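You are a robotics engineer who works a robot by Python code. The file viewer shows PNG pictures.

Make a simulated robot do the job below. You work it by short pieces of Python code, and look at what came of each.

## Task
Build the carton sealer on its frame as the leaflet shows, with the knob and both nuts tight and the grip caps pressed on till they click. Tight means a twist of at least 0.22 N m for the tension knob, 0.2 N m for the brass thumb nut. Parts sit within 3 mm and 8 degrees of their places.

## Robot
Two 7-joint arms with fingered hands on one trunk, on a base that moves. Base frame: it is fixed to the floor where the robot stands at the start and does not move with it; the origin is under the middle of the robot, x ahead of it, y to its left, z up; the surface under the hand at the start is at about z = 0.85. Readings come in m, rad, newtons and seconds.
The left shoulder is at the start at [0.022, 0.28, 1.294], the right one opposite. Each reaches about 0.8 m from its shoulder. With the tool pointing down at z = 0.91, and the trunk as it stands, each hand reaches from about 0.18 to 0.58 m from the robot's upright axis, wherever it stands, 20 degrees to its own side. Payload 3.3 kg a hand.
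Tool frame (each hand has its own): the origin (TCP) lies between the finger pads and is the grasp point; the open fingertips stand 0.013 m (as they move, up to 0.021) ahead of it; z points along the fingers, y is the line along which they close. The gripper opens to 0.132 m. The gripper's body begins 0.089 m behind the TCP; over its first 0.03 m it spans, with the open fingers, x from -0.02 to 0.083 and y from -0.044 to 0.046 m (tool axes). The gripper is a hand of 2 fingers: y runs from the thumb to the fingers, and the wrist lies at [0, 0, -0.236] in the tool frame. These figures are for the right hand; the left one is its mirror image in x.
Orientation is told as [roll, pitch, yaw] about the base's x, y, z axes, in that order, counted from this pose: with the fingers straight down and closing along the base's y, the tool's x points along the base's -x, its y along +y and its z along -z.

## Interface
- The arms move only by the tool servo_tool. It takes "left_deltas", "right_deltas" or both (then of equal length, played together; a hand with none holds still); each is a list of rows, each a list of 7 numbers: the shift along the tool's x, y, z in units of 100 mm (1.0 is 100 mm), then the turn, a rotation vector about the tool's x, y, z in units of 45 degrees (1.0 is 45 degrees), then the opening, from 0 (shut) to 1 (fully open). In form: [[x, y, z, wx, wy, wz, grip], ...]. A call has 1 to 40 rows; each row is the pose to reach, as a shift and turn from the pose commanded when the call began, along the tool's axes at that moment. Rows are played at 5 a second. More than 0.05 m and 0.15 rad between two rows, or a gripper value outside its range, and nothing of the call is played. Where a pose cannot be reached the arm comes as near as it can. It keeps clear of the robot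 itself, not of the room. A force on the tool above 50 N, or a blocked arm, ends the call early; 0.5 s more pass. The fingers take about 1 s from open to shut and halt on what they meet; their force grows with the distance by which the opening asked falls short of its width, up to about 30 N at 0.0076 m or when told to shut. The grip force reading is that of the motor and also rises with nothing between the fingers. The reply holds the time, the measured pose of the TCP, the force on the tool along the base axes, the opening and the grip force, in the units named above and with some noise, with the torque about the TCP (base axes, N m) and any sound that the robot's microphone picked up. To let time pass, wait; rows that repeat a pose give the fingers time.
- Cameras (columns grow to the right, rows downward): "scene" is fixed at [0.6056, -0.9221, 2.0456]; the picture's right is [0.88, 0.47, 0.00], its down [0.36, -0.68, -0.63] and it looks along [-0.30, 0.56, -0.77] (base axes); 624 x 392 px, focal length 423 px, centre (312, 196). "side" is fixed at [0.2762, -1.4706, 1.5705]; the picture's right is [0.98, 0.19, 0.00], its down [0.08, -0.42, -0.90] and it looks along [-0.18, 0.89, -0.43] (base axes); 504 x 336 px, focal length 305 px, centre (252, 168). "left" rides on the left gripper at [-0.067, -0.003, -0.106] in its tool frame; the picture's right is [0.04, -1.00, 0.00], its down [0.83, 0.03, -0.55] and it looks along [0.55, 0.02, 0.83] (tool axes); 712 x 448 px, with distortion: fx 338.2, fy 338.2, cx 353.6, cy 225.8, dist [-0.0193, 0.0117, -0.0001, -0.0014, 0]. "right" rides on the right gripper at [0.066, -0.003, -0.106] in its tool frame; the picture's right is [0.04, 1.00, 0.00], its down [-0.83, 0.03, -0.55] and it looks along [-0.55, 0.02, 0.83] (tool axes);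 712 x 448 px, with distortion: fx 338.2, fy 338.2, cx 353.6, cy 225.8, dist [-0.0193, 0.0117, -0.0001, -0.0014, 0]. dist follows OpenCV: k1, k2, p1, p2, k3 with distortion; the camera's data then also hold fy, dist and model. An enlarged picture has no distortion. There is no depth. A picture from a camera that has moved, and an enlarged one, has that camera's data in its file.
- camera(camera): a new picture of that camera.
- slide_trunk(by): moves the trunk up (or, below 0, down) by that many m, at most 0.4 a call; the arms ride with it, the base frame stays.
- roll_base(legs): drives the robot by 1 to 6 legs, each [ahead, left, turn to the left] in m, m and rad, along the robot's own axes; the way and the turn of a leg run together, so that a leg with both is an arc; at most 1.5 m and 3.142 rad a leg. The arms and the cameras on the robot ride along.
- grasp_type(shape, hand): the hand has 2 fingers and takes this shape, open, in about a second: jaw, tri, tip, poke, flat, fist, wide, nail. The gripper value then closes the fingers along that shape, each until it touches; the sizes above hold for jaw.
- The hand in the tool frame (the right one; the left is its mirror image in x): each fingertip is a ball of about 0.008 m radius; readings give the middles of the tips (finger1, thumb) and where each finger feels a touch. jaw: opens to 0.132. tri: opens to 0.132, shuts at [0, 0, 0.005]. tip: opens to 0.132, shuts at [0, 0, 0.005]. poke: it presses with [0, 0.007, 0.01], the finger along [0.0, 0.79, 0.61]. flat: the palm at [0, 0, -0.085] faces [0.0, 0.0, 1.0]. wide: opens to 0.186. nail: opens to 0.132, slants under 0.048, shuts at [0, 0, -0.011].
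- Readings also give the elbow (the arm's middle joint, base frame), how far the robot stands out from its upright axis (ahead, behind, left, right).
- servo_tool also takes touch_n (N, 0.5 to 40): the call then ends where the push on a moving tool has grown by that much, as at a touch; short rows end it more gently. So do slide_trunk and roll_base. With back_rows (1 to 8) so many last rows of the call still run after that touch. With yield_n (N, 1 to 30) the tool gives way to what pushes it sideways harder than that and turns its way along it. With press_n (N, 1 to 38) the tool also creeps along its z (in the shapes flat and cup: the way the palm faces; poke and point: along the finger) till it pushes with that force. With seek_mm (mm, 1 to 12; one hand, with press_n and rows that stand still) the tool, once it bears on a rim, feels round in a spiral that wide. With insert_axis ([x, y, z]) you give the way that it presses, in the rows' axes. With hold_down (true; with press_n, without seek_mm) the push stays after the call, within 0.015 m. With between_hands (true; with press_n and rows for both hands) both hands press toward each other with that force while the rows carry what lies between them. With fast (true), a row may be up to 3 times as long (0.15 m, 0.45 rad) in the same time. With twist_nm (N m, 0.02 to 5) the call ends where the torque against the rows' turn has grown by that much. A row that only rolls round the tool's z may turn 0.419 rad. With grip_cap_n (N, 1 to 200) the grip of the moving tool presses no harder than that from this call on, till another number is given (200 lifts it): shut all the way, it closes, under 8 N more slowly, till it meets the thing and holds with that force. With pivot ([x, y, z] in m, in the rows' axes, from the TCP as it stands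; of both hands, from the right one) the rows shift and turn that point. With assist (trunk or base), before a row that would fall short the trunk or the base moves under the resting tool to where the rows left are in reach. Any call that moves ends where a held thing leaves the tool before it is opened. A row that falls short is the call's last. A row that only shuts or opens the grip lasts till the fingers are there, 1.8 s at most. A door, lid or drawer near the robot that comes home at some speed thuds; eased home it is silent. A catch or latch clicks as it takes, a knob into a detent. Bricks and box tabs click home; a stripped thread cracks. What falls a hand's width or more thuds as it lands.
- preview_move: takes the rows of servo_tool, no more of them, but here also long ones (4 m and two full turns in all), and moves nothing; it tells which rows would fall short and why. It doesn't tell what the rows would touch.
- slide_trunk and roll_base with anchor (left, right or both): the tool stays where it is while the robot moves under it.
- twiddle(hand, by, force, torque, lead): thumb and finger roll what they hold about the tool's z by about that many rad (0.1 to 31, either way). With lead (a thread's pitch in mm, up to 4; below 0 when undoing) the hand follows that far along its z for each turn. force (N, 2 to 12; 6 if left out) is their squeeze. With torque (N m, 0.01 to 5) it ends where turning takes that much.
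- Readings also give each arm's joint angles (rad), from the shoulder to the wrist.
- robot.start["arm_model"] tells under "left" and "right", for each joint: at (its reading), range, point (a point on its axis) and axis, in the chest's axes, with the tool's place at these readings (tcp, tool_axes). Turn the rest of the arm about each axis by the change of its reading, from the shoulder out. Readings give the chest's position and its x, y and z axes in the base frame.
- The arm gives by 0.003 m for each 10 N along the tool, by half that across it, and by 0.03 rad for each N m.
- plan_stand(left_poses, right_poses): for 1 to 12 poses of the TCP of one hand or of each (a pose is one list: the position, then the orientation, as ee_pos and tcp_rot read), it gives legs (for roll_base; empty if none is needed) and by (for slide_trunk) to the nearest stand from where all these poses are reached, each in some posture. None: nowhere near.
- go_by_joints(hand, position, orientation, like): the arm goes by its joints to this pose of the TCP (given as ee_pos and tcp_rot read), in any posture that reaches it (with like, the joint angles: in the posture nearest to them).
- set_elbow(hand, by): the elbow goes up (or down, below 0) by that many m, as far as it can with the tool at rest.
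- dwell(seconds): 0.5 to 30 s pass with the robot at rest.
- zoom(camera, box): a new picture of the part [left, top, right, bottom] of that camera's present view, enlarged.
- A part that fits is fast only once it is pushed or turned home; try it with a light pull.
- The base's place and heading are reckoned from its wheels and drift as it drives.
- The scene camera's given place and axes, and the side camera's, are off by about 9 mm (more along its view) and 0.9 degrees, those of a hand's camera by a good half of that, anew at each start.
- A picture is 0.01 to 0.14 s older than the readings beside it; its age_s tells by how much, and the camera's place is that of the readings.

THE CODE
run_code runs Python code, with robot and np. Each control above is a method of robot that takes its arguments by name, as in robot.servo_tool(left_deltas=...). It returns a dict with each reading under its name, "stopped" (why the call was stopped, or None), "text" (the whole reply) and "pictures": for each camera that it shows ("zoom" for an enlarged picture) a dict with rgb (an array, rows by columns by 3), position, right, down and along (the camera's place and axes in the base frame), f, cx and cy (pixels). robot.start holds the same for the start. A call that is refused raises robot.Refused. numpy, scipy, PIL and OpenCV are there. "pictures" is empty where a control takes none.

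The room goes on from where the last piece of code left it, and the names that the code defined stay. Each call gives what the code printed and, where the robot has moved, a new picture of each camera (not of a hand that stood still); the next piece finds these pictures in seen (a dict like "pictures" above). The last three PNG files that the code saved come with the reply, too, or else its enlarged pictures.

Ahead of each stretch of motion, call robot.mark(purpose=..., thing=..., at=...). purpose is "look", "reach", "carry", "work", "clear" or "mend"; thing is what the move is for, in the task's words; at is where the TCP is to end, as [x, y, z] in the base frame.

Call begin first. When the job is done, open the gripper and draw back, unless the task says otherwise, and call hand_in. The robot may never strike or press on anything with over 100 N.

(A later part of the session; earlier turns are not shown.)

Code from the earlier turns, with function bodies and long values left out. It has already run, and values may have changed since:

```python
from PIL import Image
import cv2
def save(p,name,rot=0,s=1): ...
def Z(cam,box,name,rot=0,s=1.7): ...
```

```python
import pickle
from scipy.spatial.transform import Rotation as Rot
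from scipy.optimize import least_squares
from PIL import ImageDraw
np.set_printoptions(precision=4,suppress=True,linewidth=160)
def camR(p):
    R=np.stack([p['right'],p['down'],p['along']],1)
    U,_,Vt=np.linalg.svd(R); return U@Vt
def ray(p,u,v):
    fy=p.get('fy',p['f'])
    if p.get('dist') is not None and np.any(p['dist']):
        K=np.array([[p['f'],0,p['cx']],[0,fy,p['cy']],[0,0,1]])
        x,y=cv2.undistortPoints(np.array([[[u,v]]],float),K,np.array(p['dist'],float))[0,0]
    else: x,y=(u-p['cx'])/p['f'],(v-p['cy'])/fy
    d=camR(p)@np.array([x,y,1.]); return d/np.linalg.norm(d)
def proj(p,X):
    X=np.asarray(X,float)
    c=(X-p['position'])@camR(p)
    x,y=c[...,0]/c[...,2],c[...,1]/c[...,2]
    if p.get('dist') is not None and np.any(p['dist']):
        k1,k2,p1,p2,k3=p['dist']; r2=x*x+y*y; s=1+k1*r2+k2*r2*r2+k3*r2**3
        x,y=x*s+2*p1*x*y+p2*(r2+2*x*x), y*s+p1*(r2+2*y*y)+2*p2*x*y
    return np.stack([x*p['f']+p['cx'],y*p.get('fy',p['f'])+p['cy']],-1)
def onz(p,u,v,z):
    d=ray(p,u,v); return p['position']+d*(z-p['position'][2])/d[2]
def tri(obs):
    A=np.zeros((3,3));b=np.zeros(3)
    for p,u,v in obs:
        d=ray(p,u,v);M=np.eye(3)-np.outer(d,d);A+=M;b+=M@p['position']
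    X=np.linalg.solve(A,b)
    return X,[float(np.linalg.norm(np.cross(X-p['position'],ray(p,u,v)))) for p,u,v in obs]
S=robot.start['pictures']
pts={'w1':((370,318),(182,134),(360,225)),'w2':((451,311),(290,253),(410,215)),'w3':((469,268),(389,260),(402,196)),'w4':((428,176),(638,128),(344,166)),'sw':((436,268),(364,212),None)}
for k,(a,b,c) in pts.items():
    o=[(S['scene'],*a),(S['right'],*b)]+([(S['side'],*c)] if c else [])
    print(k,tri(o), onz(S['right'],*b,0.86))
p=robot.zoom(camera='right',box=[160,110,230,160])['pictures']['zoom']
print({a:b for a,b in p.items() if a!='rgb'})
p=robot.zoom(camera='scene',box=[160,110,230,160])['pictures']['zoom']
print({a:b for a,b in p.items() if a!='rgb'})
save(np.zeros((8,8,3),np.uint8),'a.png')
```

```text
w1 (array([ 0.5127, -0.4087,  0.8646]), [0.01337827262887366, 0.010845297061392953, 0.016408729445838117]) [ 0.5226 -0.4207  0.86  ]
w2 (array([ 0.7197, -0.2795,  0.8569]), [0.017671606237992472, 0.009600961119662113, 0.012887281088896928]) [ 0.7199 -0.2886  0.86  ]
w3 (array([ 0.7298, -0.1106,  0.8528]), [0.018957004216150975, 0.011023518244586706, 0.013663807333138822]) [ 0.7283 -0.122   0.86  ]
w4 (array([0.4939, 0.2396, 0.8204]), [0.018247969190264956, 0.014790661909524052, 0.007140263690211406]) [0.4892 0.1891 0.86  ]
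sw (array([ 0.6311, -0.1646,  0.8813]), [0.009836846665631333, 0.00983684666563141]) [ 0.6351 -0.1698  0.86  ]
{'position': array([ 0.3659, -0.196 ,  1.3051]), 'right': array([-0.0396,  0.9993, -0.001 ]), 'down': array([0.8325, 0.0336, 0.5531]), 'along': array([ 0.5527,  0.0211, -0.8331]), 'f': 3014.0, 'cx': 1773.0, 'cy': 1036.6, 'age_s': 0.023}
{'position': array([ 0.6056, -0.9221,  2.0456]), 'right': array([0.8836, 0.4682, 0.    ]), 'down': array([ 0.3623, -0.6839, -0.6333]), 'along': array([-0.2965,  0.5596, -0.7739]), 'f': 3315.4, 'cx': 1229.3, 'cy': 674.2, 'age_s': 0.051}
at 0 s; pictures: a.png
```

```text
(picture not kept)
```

```python
def zm(cam,box): return robot.zoom(camera=cam,box=box)['pictures']['zoom']
raw=[('scene',[400,115,520,200],2,dict(spring=(492,169),disc=(490,239),blk=(681,342),gripA=(871,315),gripB=(933,440),knob=(846,560),w4=(328,567),bpA=(718,648),bpB=(893,727),cap1=(185,575),cap2=(746,760))),
('scene',[390,180,520,265],2,dict(G1=(337,74),G2=(510,157),AX=(765,195),R1=(607,382),R2=(637,486),P1=(806,409),P2=(787,529),c1=(293,88),c2=(249,150),c3=(527,609),c4=(763,688),pg1=(257,105),pg2=(387,113),pg3=(329,197),pg4=(846,329),pg5=(506,511),pg6=(577,636),pg7=(799,577),gdA=(980,237),gdB=(962,347))),
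('scene',[350,245,510,355],2,dict(sw=(665,161),w3=(902,166),w2=(769,472),w1=(200,522),nut1=(240,371),nut2=(673,673),brass=(603,205),hub=(568,359),h1=(786,201),h2=(939,241),h3=(924,347),h4=(810,293))),
('side',[315,135,395,185],2.4,dict(blk=(659,222),gripA=(790,218),gripB=(916,277),knob=(903,369),w4=(436,451),bpA=(837,445),bpB=(1037,468),G1=(497,459),G2=(706,482),AX=(993,410),R1=(953,564),R2=(1045,620),P1=(1156,532),pg1=(410,541),pg2=(535,528),pg3=(532,586),pg4=(1081,593),pg5=(890,750),cap1=(314,460),cap2=(936,494))),
('side',[340,160,420,210],2.4,dict(P2=(839,225),gdA=(802,71),gdB=(855,133),w3=(930,529),brass=(653,539),hub=(749,666),h1=(833,566),h2=(1046,566),h3=(1122,657),h4=(941,636),c3=(590,439),c4=(856,451),pg6=(656,439))),
('side',[345,185,435,240],2.4,dict(w1=(260,573),nut1=(199,415),nut2=(928,559),w2=(860,402))),
('right',[160,105,420,300],2,dict(w1=(217,136),nut1=(417,119),nut2=(413,666),w2=(713,679),w3=(1165,714),sw=(1050,496),brass=(853,521),hub=(603,548),h1=(1042,637),h2=(1068,774),h3=(929,785),h4=(935,681))),
('right',[400,95,620,300],2,dict(G1=(1016,210),G2=(895,430),R1=(541,622),R2=(411,672),P1=(545,796),P2=(386,807),w4=(1273,144),knob=(1286,658),bpA=(1146,564),gdB=(691,850),pg1=(990,79),pg3=(843,209),pg5=(433,486),pg6=(304,572),pg7=(440,712),pg4=(752,694),c2=(917,88),c1=(1037,107),c3=(325,523),c4=(312,705))),
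('right',[560,40,712,280],2,dict(gripB=(1316,816)))]
OBS0=[]
for cam,box,s,d in raw:
    p=zm(cam,box); q={a:b for a,b in p.items() if a!='rgb'}
    for k,(u,v) in d.items(): OBS0.append((cam,k,q,(u+.5)/s,(v+.5)/s))
def corr(p,c):
    R=Rot.from_rotvec(c[3:6]).as_matrix()@camR(p)
    q=dict(p); q['position']=p['position']+c[:3]; q['right'],q['down'],q['along']=R.T
    return q
from collections import Counter
cnt=Counter(o[1] for o in OBS0); names=[k for k in cnt if cnt[k]>1]
X0=np.array([tri([(o[2],o[3],o[4]) for o in OBS0 if o[1]==k])[0] for k in names])
cams=['scene','side','right']
def res(x):
    C=dict(zip(cams,x[:18].reshape(3,6))); X=dict(zip(names,x[18:].reshape(-1,3)))
    r=[]
    for cam,k,p,u,v in OBS0:
        if k in X: r+=list((proj(corr(p,C[cam]),X[k])-[u,v])/0.7)
    for cam in cams:
        f=0.55 if cam=='right' else 1
        r+=list(C[cam][:3]/(0.007*f))+list(C[cam][3:]/(0.012*f))
    zs=np.array([X[k][2] for k in ['w1','w2','w3','w4']]); r+=list((zs-zs.mean())/0.0003)
    zs=np.array([X[k][2] for k in names if k.startswith('pg')]); r+=list((zs-zs.mean())/0.0003)
    return np.array(r)
sol=least_squares(res,np.r_[np.zeros(18),X0.ravel()],loss='soft_l1')
C0=dict(zip(cams,sol.x[:18].reshape(3,6))); W=dict(zip(names,sol.x[18:].reshape(-1,3)))
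print(C0, np.sqrt(np.mean(sol.fun**2)))
for k in names: print(k,W[k])
save(np.zeros((8,8,3),np.uint8),'a.png')
```

```text
{'scene': array([ 0.0068, -0.0013, -0.0078, -0.0139,  0.0003,  0.0106]), 'side': array([ 0.0007, -0.0009,  0.0024,  0.004 , -0.0021, -0.0059]), 'right': array([-0.0019,  0.0007,  0.0009, -0.0126, -0.0106, -0.0062])} 0.33900226128121297
blk [0.5806 0.3103 0.9162]
gripA [0.6441 0.3872 0.8934]
gripB [0.6834 0.329  0.8935]
knob [0.6697 0.2611 0.8816]
w4 [0.4908 0.172  0.8707]
bpA [0.6379 0.2013 0.8728]
bpB [0.7074 0.1937 0.8729]
cap1 [0.4437 0.1328 0.88  ]
cap2 [0.6622 0.1439 0.8808]
G1 [0.5    0.078  0.9096]
G2 [0.5691 0.0693 0.9106]
AX [0.6552 0.0612 0.9488]
R1 [ 0.6301 -0.0298  0.9314]
R2 [ 0.6517 -0.0668  0.9312]
P1 [ 0.6926 -0.0174  0.9427]
P2 [ 0.7    -0.0688  0.9427]
c1 [0.4832 0.0999 0.8683]
c2 [0.4789 0.0626 0.8687]
c3 [ 0.6351 -0.0875  0.8695]
c4 [ 0.7161 -0.0806  0.8703]
pg1 [0.4745 0.0795 0.8743]
pg2 [0.5196 0.1    0.8742]
pg3 [0.5139 0.0505 0.8742]
pg4 [0.7008 0.0814 0.8742]
pg5 [ 0.6159 -0.0544  0.8742]
pg6 [ 0.6532 -0.093   0.8742]
pg7 [ 0.7144 -0.0329  0.8742]
gdA [0.7288 0.1026 0.9224]
gdB [0.7348 0.0509 0.9226]
sw [ 0.6351 -0.1771  0.8708]
w3 [ 0.7265 -0.1306  0.8707]
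w2 [ 0.7175 -0.2944  0.8707]
w1 [ 0.5228 -0.4235  0.8707]
nut1 [ 0.5118 -0.3603  0.8819]
nut2 [ 0.7079 -0.3968  0.8817]
brass [ 0.6184 -0.2377  0.9157]
hub [ 0.6285 -0.3128  0.9198]
h1 [ 0.6866 -0.1773  0.88  ]
h2 [ 0.7491 -0.1649  0.8799]
h3 [ 0.7567 -0.2159  0.8798]
h4 [ 0.7081 -0.2141  0.8798]
at 0 s; pictures: a.png
```

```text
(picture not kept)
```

```python
pa=Z('side',[190,130,460,336],'a.png',s=2.4)
pb=Z('scene',[215,100,480,392],'b.png',s=2)
pc=Z('left',[0,0,520,300],'c.png',s=2)
print(robot.plan_stand(right_poses=[[0.70,-0.069,0.96,0,0,0],[0.655,0.061,0.98,0,0,0],[0.72,-0.195,0.88,0,0,0],[0.708,-0.397,0.88,0,0,0],[0.523,-0.42,0.87,0,0,0]]))
```

```text
{'stopped': None, 'text': 'legs: [[0.225, 0.075, 0.0], [0.0, 0.0, 0.262]]\nby: -0.1', 'legs': [[0.225, 0.075, 0.0], [0.0, 0.0, 0.262]], 'by': -0.1, 'pictures': {}}
at 0 s; pictures: scene, side, a.png, b.png, c.png
```

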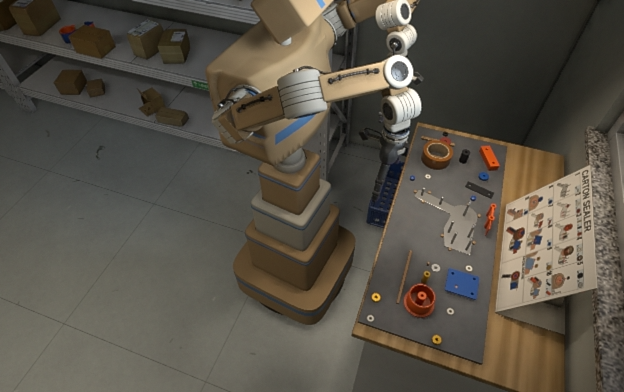

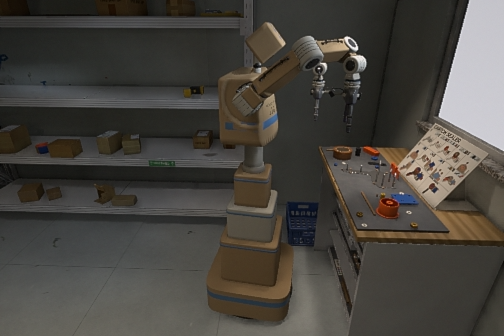

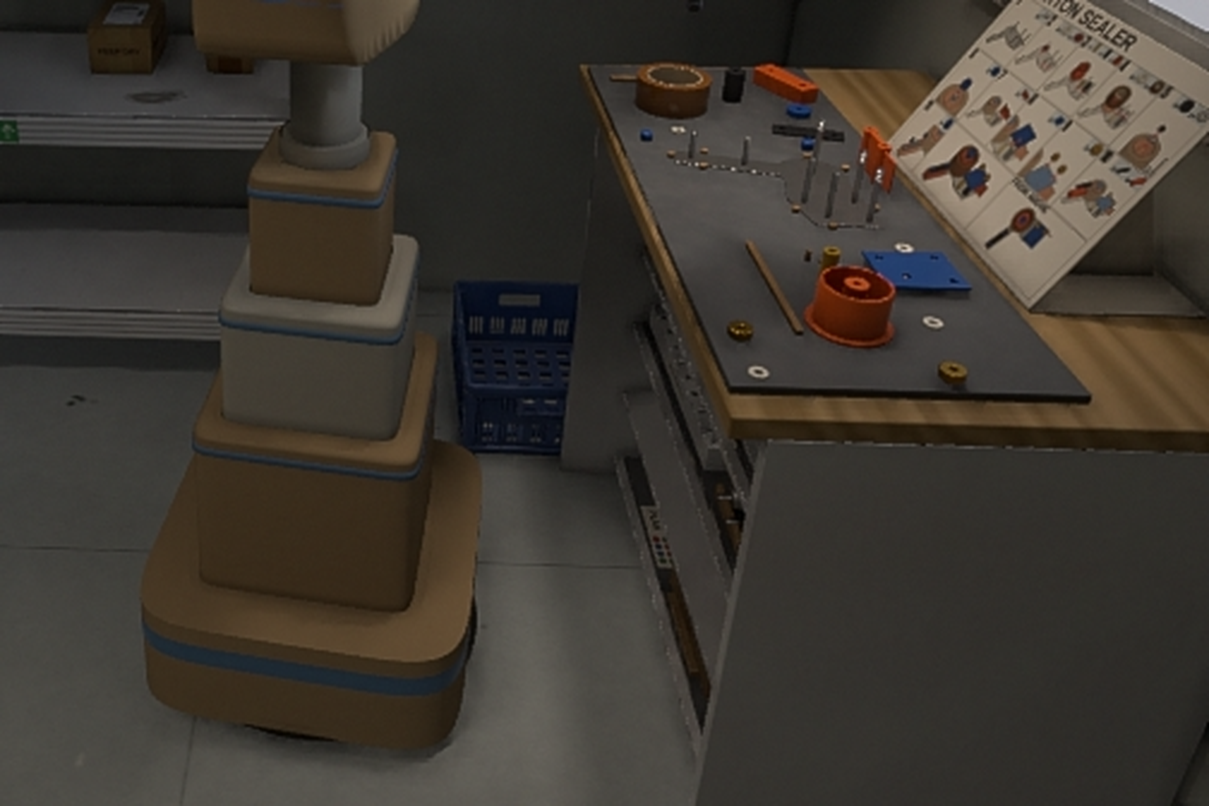

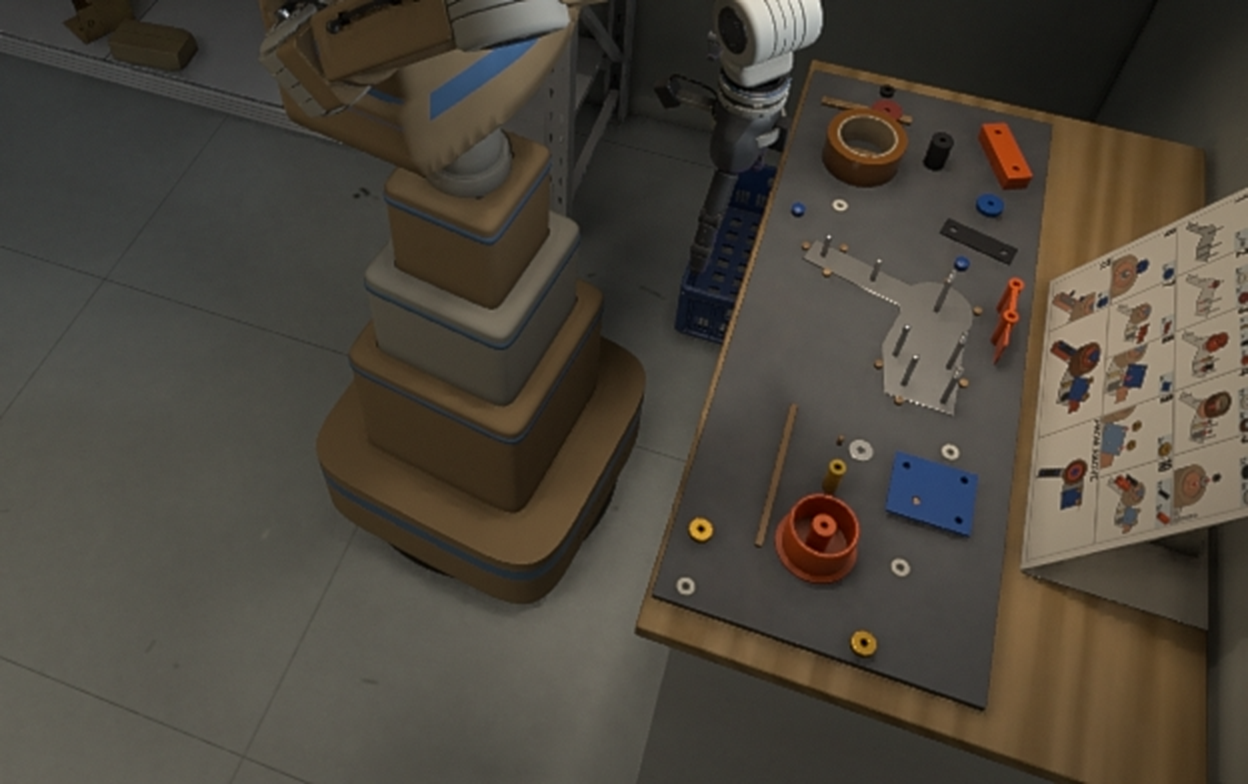

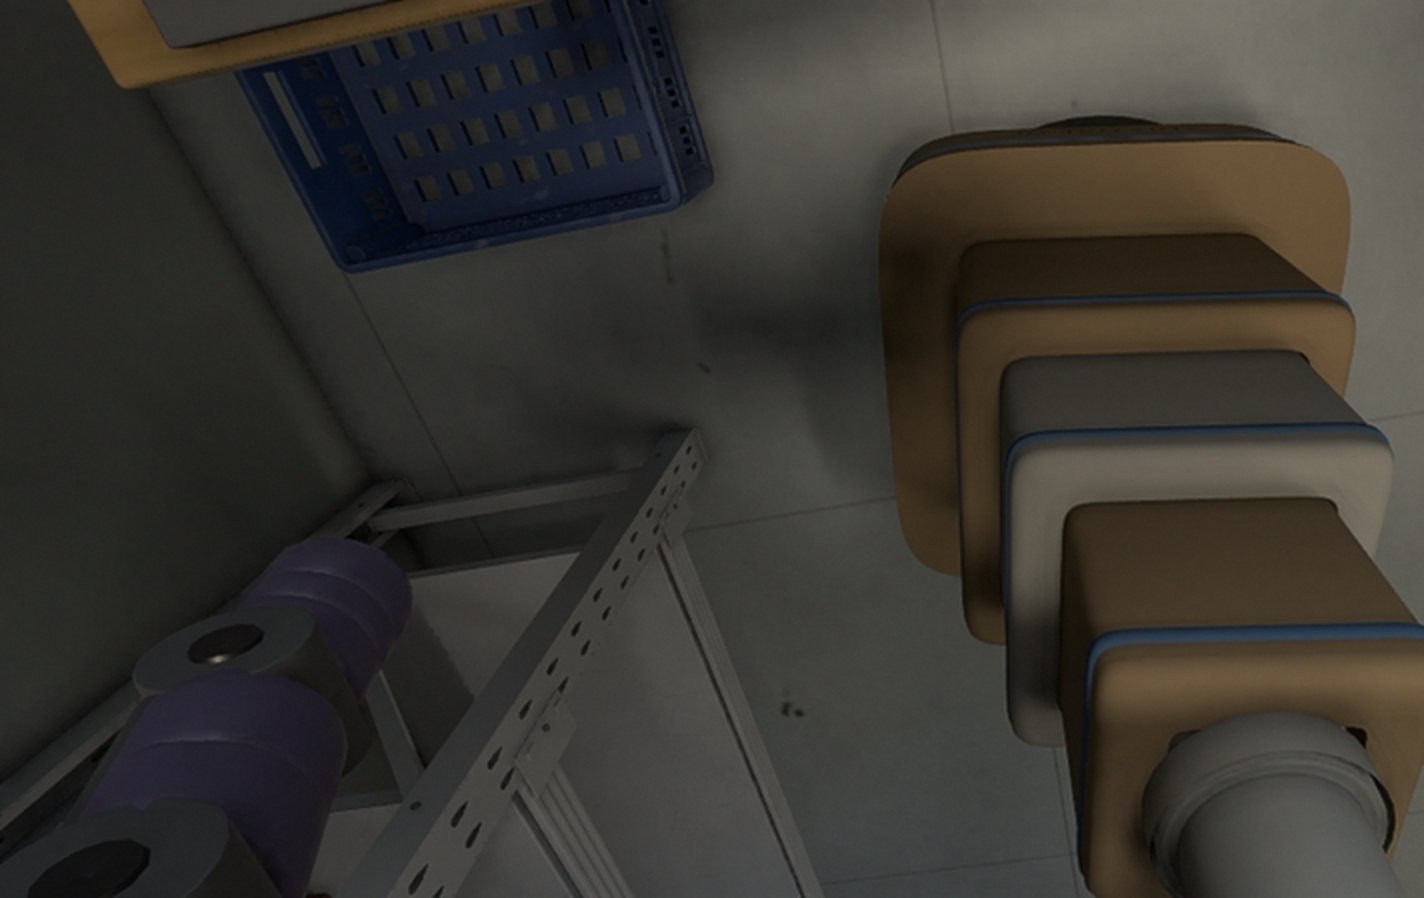

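```python
qa=corr(pa,C0['side']); qb=corr(pb,C0['scene']); qc=pc
A=lambda u,v:(qa,u/2.4,v/2.4); B=lambda u,v:(qb,u/2,v/2); Cc=lambda u,v:(qc,u/2,v/2)
print('table near-right corner',tri([A(730,418),B(637,629)]))
print('table near-left corner',tri([A(581,66),B(814,62)]), tri([A(581,66),B(814,62),Cc(124,88)]))
print('mat corners',tri([A(729,387),B(654,595)]),tri([A(1089,397),B(986,707)]), onz(*B(1051,122),0.868))
print('far panel foot',onz(*A(561,470),0),'shelf foot',onz(*A(616,468),0),onz(*A(617,457),0.05), 'near panel', onz(*A(766,446),0.83))
print('shelf near end',[onz(*A(697,745),z) for z in (0,0.05,0.1,0.2)])
print('base front',[onz(*Cc(1100,141),z) for z in (0.2,0.25,0.3)],[onz(*Cc(1100,125),z) for z in (0.05,0.1)])
print('base left',[onz(*Cc(880,260),z) for z in (0.2,0.25,0.3)])
print('base side view',tri([A(440,742),B(532,602)]), tri([A(476,455),B(640,360)]))
print('crate',onz(*Cc(712,182),0),onz(*A(460,452),0))
print('leaflet',tri([A(1030,306),B(1021,569)]),tri([A(884,140),B(1051,275)]))
pl=zm('side',[390,115,495,215]);ql=corr(pl,C0['side']); ps=zm('scene',[485,160,605,320]);qs=corr(ps,C0['scene'])
# rotated by 90 & scaled 1.5: (x,y)->(u=624-y/1.5, v=x/1.5)
print('leaflet top L',tri([(ql,414/1.5,40/1.5),(qs,624-125/1.5,20/1.5)]),'top R',tri([(ql,683/1.5,196/1.5),(qs,624-97/1.5,473/1.5)]))
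save(np.zeros((8,8,3),np.uint8),'a.png')
```

```text
table near-right corner (array([ 0.4928, -0.4831,  0.8541]), [0.0022476754771354698, 0.0022476754771353167])
table near-left corner (array([0.3569, 0.4525, 0.853 ]), [0.0005107490636661029, 0.0005107490636661314]) (array([0.3588, 0.4668, 0.8466]), [0.0020344558401432697, 0.005884258445071972, 0.00633315875821785])
mat corners (array([ 0.4945, -0.4445,  0.8631]), [0.0017451234802359444, 0.0017451234802358369]) (array([ 0.8369, -0.3926,  0.863 ]), [0.0007384248069751677, 0.0007384248069749659]) [0.7072 0.4732 0.868 ]
far panel foot [0.3976 0.4595 0.    ] shelf foot [0.5047 0.4865 0.    ] [0.5004 0.4576 0.05  ] near panel [ 0.5271 -0.4864  0.83  ]
shelf near end [array([ 0.6041, -0.1336,  0.    ]), array([ 0.5937, -0.1761,  0.05  ]), array([ 0.5833, -0.2186,  0.1   ]), array([ 0.5625, -0.3037,  0.2   ])]
base front [array([0.2614, 0.0244, 0.2   ]), array([0.2668, 0.0306, 0.25  ]), array([0.2722, 0.0369, 0.3   ])] [array([0.2615, 0.0063, 0.05  ]), array([0.2662, 0.0125, 0.1   ])]
base left [array([0.1564, 0.2569, 0.2   ]), array([0.1668, 0.252 , 0.25  ]), array([0.1772, 0.2471, 0.3   ])]
base side view (array([ 0.2236, -0.2225,  0.0256]), [0.0008450446377861182, 0.0008450446377860962]) (array([0.2241, 0.231 , 0.2031]), [0.012765437811032836, 0.012765437811032652])
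crate [0.2139 0.4746 0.    ] [0.197  0.4758 0.    ]
leaflet (array([ 0.8326, -0.2323,  0.8668]), [7.061449240076204e-05, 7.061449240051667e-05]) (array([0.77  , 0.1805, 0.8761]), [0.0007264141284839616, 0.0007264141284839422])
leaflet top L (array([0.9196, 0.1991, 1.1228]), [0.0005993366507648656, 0.000599336650765079]) top R (array([ 0.9815, -0.211 ,  1.1211]), [0.0002537744039252872, 0.00025377440392491366])
at 0 s; pictures: a.png
```

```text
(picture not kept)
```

```python
AM=robot.start['arm_model']
def fk(hand,q,full=False):
    m=AM[hand]; R=np.eye(3); t=np.zeros(3); P=[];Ax=[]
    for i in range(7):
        a=np.array(m['axis'][i]);a=a/np.linalg.norm(a); p=np.array(m['point'][i])
        P.append(R@p+t);Ax.append(R@a)
        Ri=Rot.from_rotvec(a*(q[i]-m['at'][i])).as_matrix()
        t=R@(p-Ri@p)+t; R=R@Ri
    T=np.array(m['tool_axes']).T
    pos=R@np.array(m['tcp'])+t
    if full: return pos,R@T,np.array(P),np.array(Ax)
    return pos,R@T
RD=np.diag([-1.,1,-1])
def RT(rpy): return Rot.from_euler('xyz',rpy).as_matrix()@RD
def ik(hand,pos,R,q0=None,margin=0.03):
    m=AM[hand]; lo,hi=np.array(m['range']).T; lo=lo+margin;hi=hi-margin
    q=np.clip(np.array(m['at'] if q0 is None else q0,float),lo,hi)
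    def f(q):
        p,Rr=fk(hand,q); return np.r_[(p-pos),0.2*Rot.from_matrix(Rr@R.T).as_rotvec()]
    def J(q):
        p,Rr,P,Ax=fk(hand,q,True); return np.vstack([np.cross(Ax,p-P).T,0.2*Ax.T])
    s=least_squares(f,q,J,bounds=(lo,hi),max_nfev=60)
    return s.x,np.linalg.norm(s.fun)
def tochest(X,stand,dz):
    c,s=np.cos(stand[2]),np.sin(stand[2]); Rz=np.array([[c,-s,0],[s,c,0],[0,0,1]])
    return Rz.T@(np.array(X)-[stand[0],stand[1],0])-[0.0061,0,1.2938+dz],Rz
qs=corr(S['scene'],C0['scene'])
pz=corr(zm('scene',[400,115,520,200]),C0['scene'])
W['spring']=onz(pz,492/2,169/2,0.877);W['disc']=onz(pz,490/2,239/2,0.879);W['tape']=onz(pz,424/2,328/2,0.917)
print(W['spring'],W['disc'],W['tape'])
need={'right':[(*W[k][:2],z) for k,z in [('w1',.87),('w1',.97),('w2',.87),('w3',.87),('w3',.99),('nut2',.87),('h2',.88),('R1',.87),('R1',1.0),('AX',.9),('AX',1.03),('P1',1.0),('P2',.87)]],
'left':[(*W[k][:2],z) for k,z in [('w4',.87),('cap1',.87),('disc',.87),('spring',.87),('gripB',.88),('gdB',.9),('gdB',1.02),('R2',.88),('R2',1.0),('AX',.87),('AX',1.03),('P1',1.02),('P2',.9),('G1',.9),('G1',.97)]]}
th=0.144;n=np.array([np.cos(th),np.sin(th)]);tt=np.array([-np.sin(th),np.cos(th)])
for d,s_,dz in [(0.22,-0.09,-0.1),(0.24,-0.10,-0.1),(0.24,-0.10,-0.15),(0.24,-0.10,-0.2),(0.24,-0.10,-0.05)]:
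    st=(*(n*d+tt*s_),th); print(d,s_,dz,np.round(st,3))
    for h in need:
        out=[]
        for X in need[h]:
            p,Rz=tochest(X,st,dz); q,e=ik(h,p,RT([0,0,0])); out.append(int(e*1000))
        print('  ',h,out)
save(np.zeros((8,8,3),np.uint8),'a.png')
```

```text
[0.4788 0.4179 0.877 ] [0.4913 0.3734 0.879 ] [0.4875 0.269  0.917 ]
0.22 -0.09 -0.1 [ 0.231 -0.057  0.144]
   right [0, 6, 4, 6, 0, 3, 0, 0, 2, 29, 30, 1, 11]
   left [3, 3, 0, 2, 1, 17, 20, 29, 29, 5, 0, 24, 47, 0, 0]
0.24 -0.1 -0.1 [ 0.252 -0.065  0.144]
   right [0, 9, 8, 3, 3, 5, 3, 0, 0, 28, 29, 0, 6]
   left [0, 2, 0, 9, 12, 5, 8, 19, 19, 0, 0, 14, 36, 0, 0]
0.24 -0.1 -0.15 [ 0.252 -0.065  0.144]
   right [6, 5, 8, 2, 0, 3, 0, 0, 0, 27, 32, 1, 0]
   left [6, 3, 0, 4, 1, 5, 14, 18, 21, 3, 9, 16, 36, 0, 0]
0.24 -0.1 -0.2 [ 0.252 -0.065  0.144]
   right [9, 20, 4, 3, 4, 2, 0, 0, 4, 28, 34, 5, 0]
   left [4, 5, 0, 2, 7, 7, 24, 19, 24, 0, 0, 19, 36, 0, 0]
0.24 -0.1 -0.05 [ 0.252 -0.065  0.144]
   right [0, 6, 7, 3, 2, 5, 4, 0, 0, 29, 28, 0, 10]
   left [3, 0, 8, 8, 4, 8, 5, 21, 18, 0, 0, 13, 38, 0, 0]
at 0 s; pictures: a.png
```

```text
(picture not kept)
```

```python
rng=np.random.default_rng(0)
def _rot(a,t):
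    K=np.array([[0,-a[2],a[1]],[a[2],0,-a[0]],[-a[1],a[0],0]]); return np.eye(3)+np.sin(t)*K+(1-np.cos(t))*K@K
_M={h:(np.array(AM[h]['axis'])/np.linalg.norm(AM[h]['axis'],axis=1)[:,None],np.array(AM[h]['point']),np.array(AM[h]['at']),np.array(AM[h]['tcp']),np.array(AM[h]['tool_axes']).T,np.array(AM[h]['range'])) for h in AM}
def fk(hand,q,full=False):
    ax,pt,at,tcp,T,_=_M[hand]; R=np.eye(3); t=np.zeros(3); P=np.empty((7,3));Ax=np.empty((7,3))
    for i in range(7):
        P[i]=R@pt[i]+t;Ax[i]=R@ax[i]; Ri=_rot(ax[i],q[i]-at[i]); t=R@(pt[i]-Ri@pt[i])+t; R=R@Ri
    return (R@tcp+t,R@T,P,Ax) if full else (R@tcp+t,R@T)
def ik(hand,pos,R,q0=None,margin=0.02,it=120,zonly=True):
    lo,hi=_M[hand][5].T; lo=lo+margin;hi=hi-margin
    q=np.clip(np.array(_M[hand][2] if q0 is None else q0,float),lo,hi)
    for k in range(it):
        p,Rr,P,Ax=fk(hand,q,True)
        w=np.cross(Rr[:,2],R[:,2]) if zonly else Rot.from_matrix(R@Rr.T).as_rotvec()
        e=np.r_[pos-p,0.3*w]
        if np.linalg.norm(e)<2e-4: break
        Jw=Ax.T if not zonly else (np.eye(3)-np.outer(Rr[:,2],Rr[:,2]))@Ax.T
        J=np.vstack([np.cross(Ax,p-P).T,0.3*Jw]); act=np.ones(7)
        for _ in range(3):
            Ja=J*act; dq=Ja.T@np.linalg.solve(Ja@Ja.T+(1e-5+0.02*np.linalg.norm(e))*np.eye(6)*0.2,e)
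            bad=((q<=lo+1e-9)&(dq<0))|((q>=hi-1e-9)&(dq>0))
            if not bad.any(): break
            act[bad]=0
        q=np.clip(q+dq*min(1,0.3/np.abs(dq).max()),lo,hi)
    return q,np.linalg.norm(e)
for zrel in (-0.42,-0.35,-0.28,-0.2,-0.12):
    print('z rel chest',zrel)
    for y in (-0.5,-0.4,-0.28,-0.15,-0.05,0.0,0.05,0.1):
        q=None;ok=[]
        for x in np.arange(0.15,0.65,0.01):
            q,e=ik('right',np.array([x,y,zrel]),RT([0,0,0]),q,it=60)
            if e<1e-3: ok.append(x)
        print('  y',y,(round(min(ok),2),round(max(ok),2),len(ok)) if ok else None,end=';')
    print()
save(np.zeros((8,8,3),np.uint8),'a.png')
```

```text
z rel chest -0.42
  y -0.5 (np.float64(0.15), np.float64(0.47), 33);  y -0.4 (np.float64(0.15), np.float64(0.5), 36);  y -0.28 (np.float64(0.16), np.float64(0.52), 37);  y -0.15 (np.float64(0.15), np.float64(0.5), 36);  y -0.05 (np.float64(0.15), np.float64(0.45), 31);  y 0.0 (np.float64(0.15), np.float64(0.39), 25);  y 0.05 (np.float64(0.24), np.float64(0.29), 6);  y 0.1 None;
z rel chest -0.35
  y -0.5 (np.float64(0.15), np.float64(0.48), 34);  y -0.4 (np.float64(0.19), np.float64(0.51), 33);  y -0.28 (np.float64(0.22), np.float64(0.53), 32);  y -0.15 (np.float64(0.17), np.float64(0.51), 35);  y -0.05 (np.float64(0.15), np.float64(0.47), 33);  y 0.0 (np.float64(0.15), np.float64(0.41), 27);  y 0.05 (np.float64(0.24), np.float64(0.31), 8);  y 0.1 None;
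z rel chest -0.28
  y -0.5 (np.float64(0.27), np.float64(0.48), 22);  y -0.4 (np.float64(0.22), np.float64(0.51), 30);  y -0.28 (np.float64(0.25), np.float64(0.53), 29);  y -0.15 (np.float64(0.21), np.float64(0.52), 32);  y -0.05 (np.float64(0.15), np.float64(0.48), 34);  y 0.0 (np.float64(0.15), np.float64(0.42), 28);  y 0.05 (np.float64(0.22), np.float64(0.32), 11);  y 0.1 None;
z rel chest -0.2
  y -0.5 (np.float64(0.33), np.float64(0.46), 14);  y -0.4 (np.float64(0.22), np.float64(0.5), 29);  y -0.28 (np.float64(0.25), np.float64(0.52), 28);  y -0.15 (np.float64(0.21), np.float64(0.51), 31);  y -0.05 (np.float64(0.15), np.float64(0.47), 33);  y 0.0 (np.float64(0.15), np.float64(0.42), 28);  y 0.05 (np.float64(0.16), np.float64(0.32), 17);  y 0.1 None;
z rel chest -0.12
  y -0.5 None;  y -0.4 (np.float64(0.26), np.float64(0.46), 21);  y -0.28 (np.float64(0.22), np.float64(0.49), 28);  y -0.15 (np.float64(0.17), np.float64(0.48), 32);  y -0.05 (np.float64(0.15), np.float64(0.46), 32);  y 0.0 (np.float64(0.15), np.float64(0.4), 26);  y 0.05 (np.float64(0.15), np.float64(0.31), 17);  y 0.1 None;
at 0 s; pictures: a.png
```

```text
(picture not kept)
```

```python
pa=Z('side',[300,175,390,325],'a.png',s=2.6); qa=corr(pa,C0['side'])
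im=np.array(Image.open('a.png'))
n3=np.r_[n,0];t3=np.r_[tt,0]
for nn,col in ((0.565,(255,0,0)),(0.52,(0,255,0))):
    u0=proj(qa,n3*nn+t3*0.39)*2.6;u1=proj(qa,n3*nn+t3*0.39+[0,0,0.8])*2.6
    cv2.line(im,tuple(u0.astype(int)),tuple(u1.astype(int)),col,1)
im=np.clip(im*1.6,0,255).astype(np.uint8)
save(im,'a.png')
Z('right',[60,170,220,340],'b.png',s=1.6);Z('right',[500,185,660,355],'c.png',s=1.6)
```

```text
at 0 s; pictures: a.png, b.png, c.png
```

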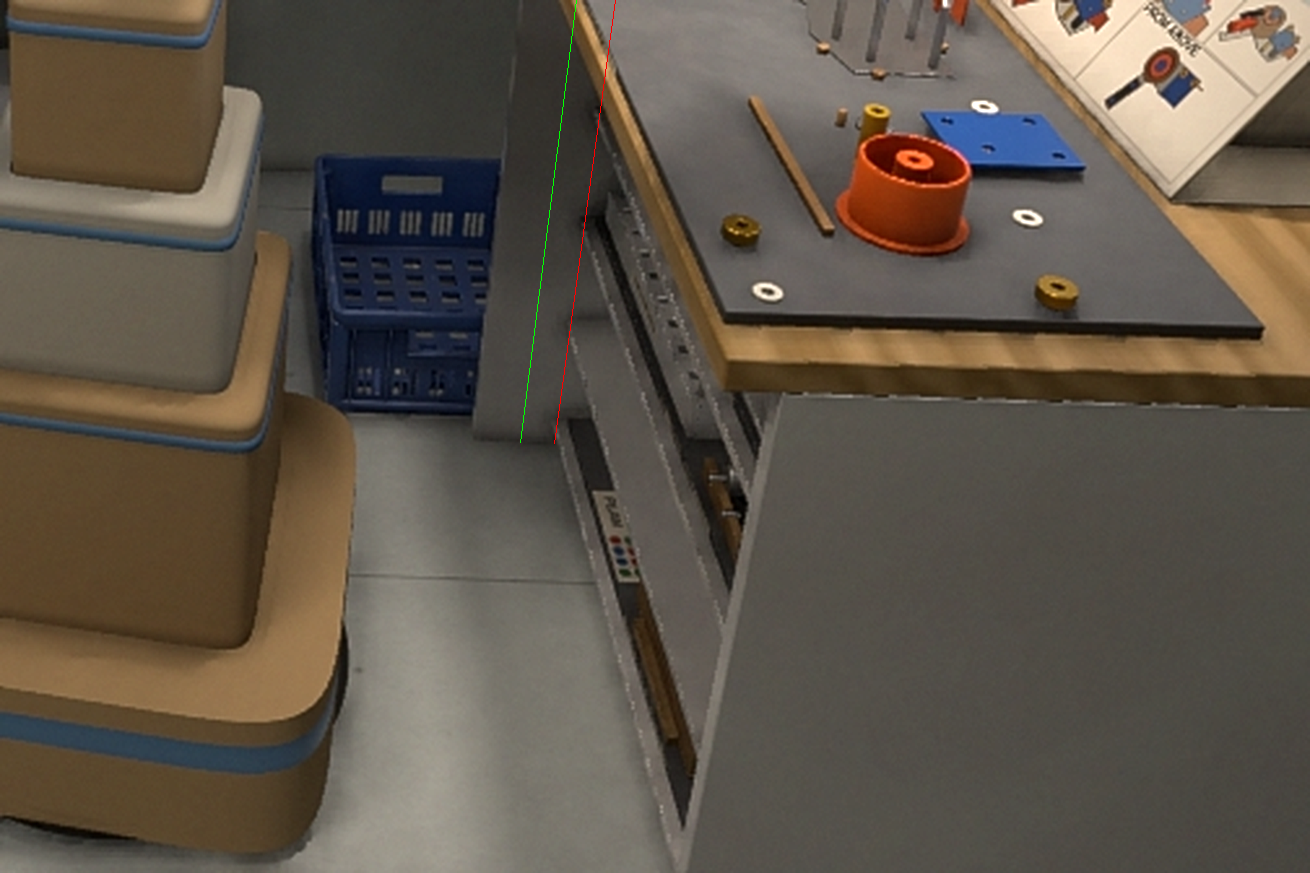

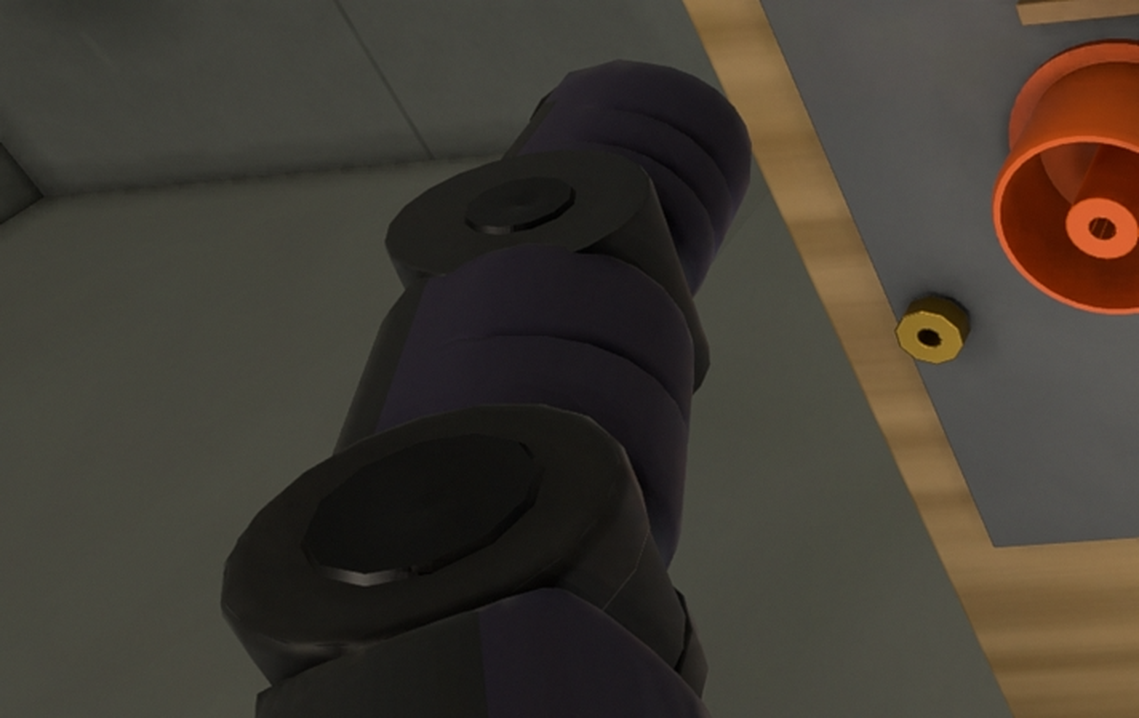

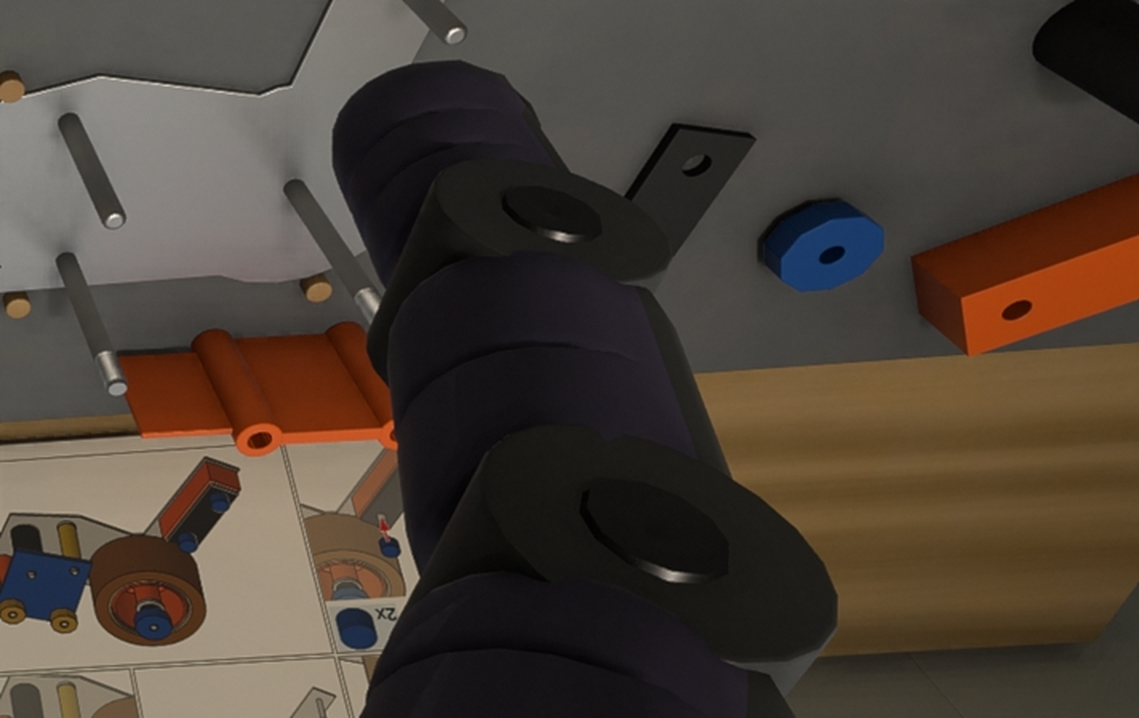

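```python
from scipy.ndimage import map_coordinates, gaussian_filter
CC={'scene':C0['scene'].copy(),'side':C0['side'].copy()}
def samp(img,uv):
    return np.stack([map_coordinates(img[...,c],[uv[...,1]-.5,uv[...,0]-.5],order=1,mode='nearest') for c in range(3)],-1)
def fitcirc(p,X,r,search=0.002,dr=0.15,pol=0,arc=None,N=72,axes=None):
    """horizontal circle near X; pol +1: inside brighter, -1: inside darker. returns centre, radius, inlier share, rms"""
    X=np.array(X,float); img=gaussian_filter(np.sqrt(p['rgb'].astype(np.float32)/255),(0.8,0.8,0))
    ex,ey=(np.array([1.,0,0]),np.array([0,1.,0])) if axes is None else axes
    px=np.linalg.norm(X-p['position'])/p['f']
    an=np.linspace(0,2*np.pi,N,endpoint=False) if arc is None else np.linspace(arc[0],arc[1],N)
    cs=np.stack([np.cos(an),np.sin(an)],1); E=cs[:,:1]*ex+cs[:,1:]*ey
    h=max(px*0.8,search/14,0.00005)
    def grad(P,Ed,h):
        a=samp(img,proj(p,P-Ed*h));b=samp(img,proj(p,P+Ed*h));d=a-b
        g=np.linalg.norm(d,axis=-1)
        if pol: g=g*(np.sign(d.sum(-1))==pol)
        return g
    o=np.arange(-search,search+1e-9,h); ox,oy=np.meshgrid(o,o); off=ox.reshape(-1,1)*ex+oy.reshape(-1,1)*ey
    best=(-1,)
    for rr in (np.arange(r*(1-dr),r*(1+dr)+1e-9,h) if dr else [r]):
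        P=X+off[:,None]+rr*E[None,::2]; g=np.sqrt(grad(P,E[None,::2],h)).mean(1); i=g.argmax()
        if g[i]>best[0]: best=(g[i],X+off[i],rr)
    _,c,rr=best
    for w in (max(2.5*px,1.6*h),2*px):
        s=np.linspace(-w,w,25); P=c+(rr+s)[None,:,None]*E[:,None]; g=grad(P,E[:,None],px*0.7)
        i=g.argmax(1); ok=(i>0)&(i<24)&(g.max(1)>0.25*np.percentile(g.max(1),70)); i=np.clip(i,1,23); k=np.arange(N)
        a,b,d=g[k,i-1],g[k,i],g[k,i+1]; ds=s[i]+(s[1]-s[0])*np.clip(0.5*(a-d)/(a-2*b+d-1e-12),-1,1)
        if ok.sum()<6: return c,rr,0,9
        Q=((rr+ds)[:,None]*cs)[ok]
        f=(lambda x:np.linalg.norm(Q-x[:2],axis=1)-x[2]) if dr else (lambda x:np.r_[np.linalg.norm(Q-x[:2],axis=1)-r,x[2]-r])
        so=least_squares(f,[0,0,rr],loss='cauchy',f_scale=0.5*px,x_scale=1e-3)
        c=c+so.x[0]*ex+so.x[1]*ey; rr=so.x[2]
    inl=np.abs(so.fun)<px
    return c,rr,inl.sum()/N,float(np.sqrt(np.mean(so.fun[inl]**2))/px) if inl.any() else 9
def circpts(c,r,N=60):
    a=np.linspace(0,2*np.pi,N); return c+r*np.stack([np.cos(a),np.sin(a),0*a],1)
def tile(p,X,rad,circs=(),size=200,label='',gain=1.0,pts=()):
    u=proj(p,X); hw=rad*p['f']/np.linalg.norm(np.array(X)-p['position'])/max(0.5,(ray(p,*u)@camR(p)[:,2]))**1.3; s=size/2/hw
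    M=np.array([[s,0,size/2-s*u[0]+0.5*s-0.5],[0,s,size/2-s*u[1]+0.5*s-0.5]]); im=cv2.warpAffine(p['rgb'],M,(size,size),flags=cv2.INTER_CUBIC)
    im=np.ascontiguousarray(np.clip(255*(im/255.)**(1/gain),0,255).astype(np.uint8))
    for c,r in circs:
        for q in (proj(p,circpts(c,r,25))-u)*s+size/2-0.5: cv2.circle(im,(int(q[0]*16),int(q[1]*16)),10,(0,255,0),-1,cv2.LINE_AA,4)
    for c in pts:
        q=(proj(p,c)-u)*s+size/2-0.5; cv2.drawMarker(im,(int(round(q[0])),int(round(q[1]))),(255,0,255),cv2.MARKER_CROSS,9,1)
    cv2.putText(im,label,(2,12),0,0.45,(255,255,0),1,cv2.LINE_AA); return im
def sheet(ts,name,cols=6):
    cols=min(cols,len(ts)); ts=list(ts)+[ts[0]*0]*(-len(ts)%cols)
    save(np.vstack([np.hstack(ts[i:i+cols]) for i in range(0,len(ts),cols)]),name)
def zoomat(cam,pc,X,k=6):
    """pc: corrected full picture dict (for aiming)"""
    H,Wd=pc['rgb'].shape[:2]; u=proj(pc,X); w,h=Wd/k/2,H/k/2
    u=np.clip(u,[w,h],[Wd-w,H-h]); return zm(cam,[float(u[0]-w),float(u[1]-h),float(u[0]+w),float(u[1]+h)])
FE={'w1':(.0105,1),'w2':(.0105,1),'w3':(.0105,1),'w4':(.0105,1),'sw':(.015,1),'nut1':(.0043,-1),'nut2':(.0043,-1),'brass':(.009,1),'hub':(.0045,-1),'h1':(.0048,-1),'h2':(.0048,-1),'h3':(.0048,-1),
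'knob':(.0043,-1),'gripA':(.0046,-1),'gripB':(.0046,-1),'gdA':(.0046,-1),'gdB':(.0046,-1),'blk':(.0046,-1),'bpA':(.0048,0),'bpB':(.0048,0),'disc':(.021,0),'spring':(.004,-1),'tape':(.039,-1),
**{f'pg{i}':(.005,1) for i in range(1,8)},**{k:(.003,0) for k in ['G1','G2','R1','R2','AX','P1','P2']}}
START={}
for cam in ['right','scene','side']:
    pc=corr(S[cam],C0[cam]); ts=[]
    for k,(r,pol) in FE.items():
        u=proj(pc,W[k]); H,Wd=pc['rgb'].shape[:2]
        if not(8<u[0]<Wd-8 and 8<u[1]<H-8): continue
        p0=zoomat(cam,pc,W[k]); p=corr(p0,C0[cam]); START[cam,k]=p0
        c,rr,inl,rms=fitcirc(p,W[k],r,0.0015,0.2 if k!='tape' else 0.05,pol)
        ts.append(tile(p,W[k],max(r*1.5,0.008),[(c,rr)],size=170,label=f'{k} {rr*2000:.1f} {inl:.2f}',gain=1.3))
    sheet(ts,{'right':'a','scene':'b','side':'c'}[cam]+'.png',8)
```

```text
at 0 s; pictures: a.png, b.png, c.png
```

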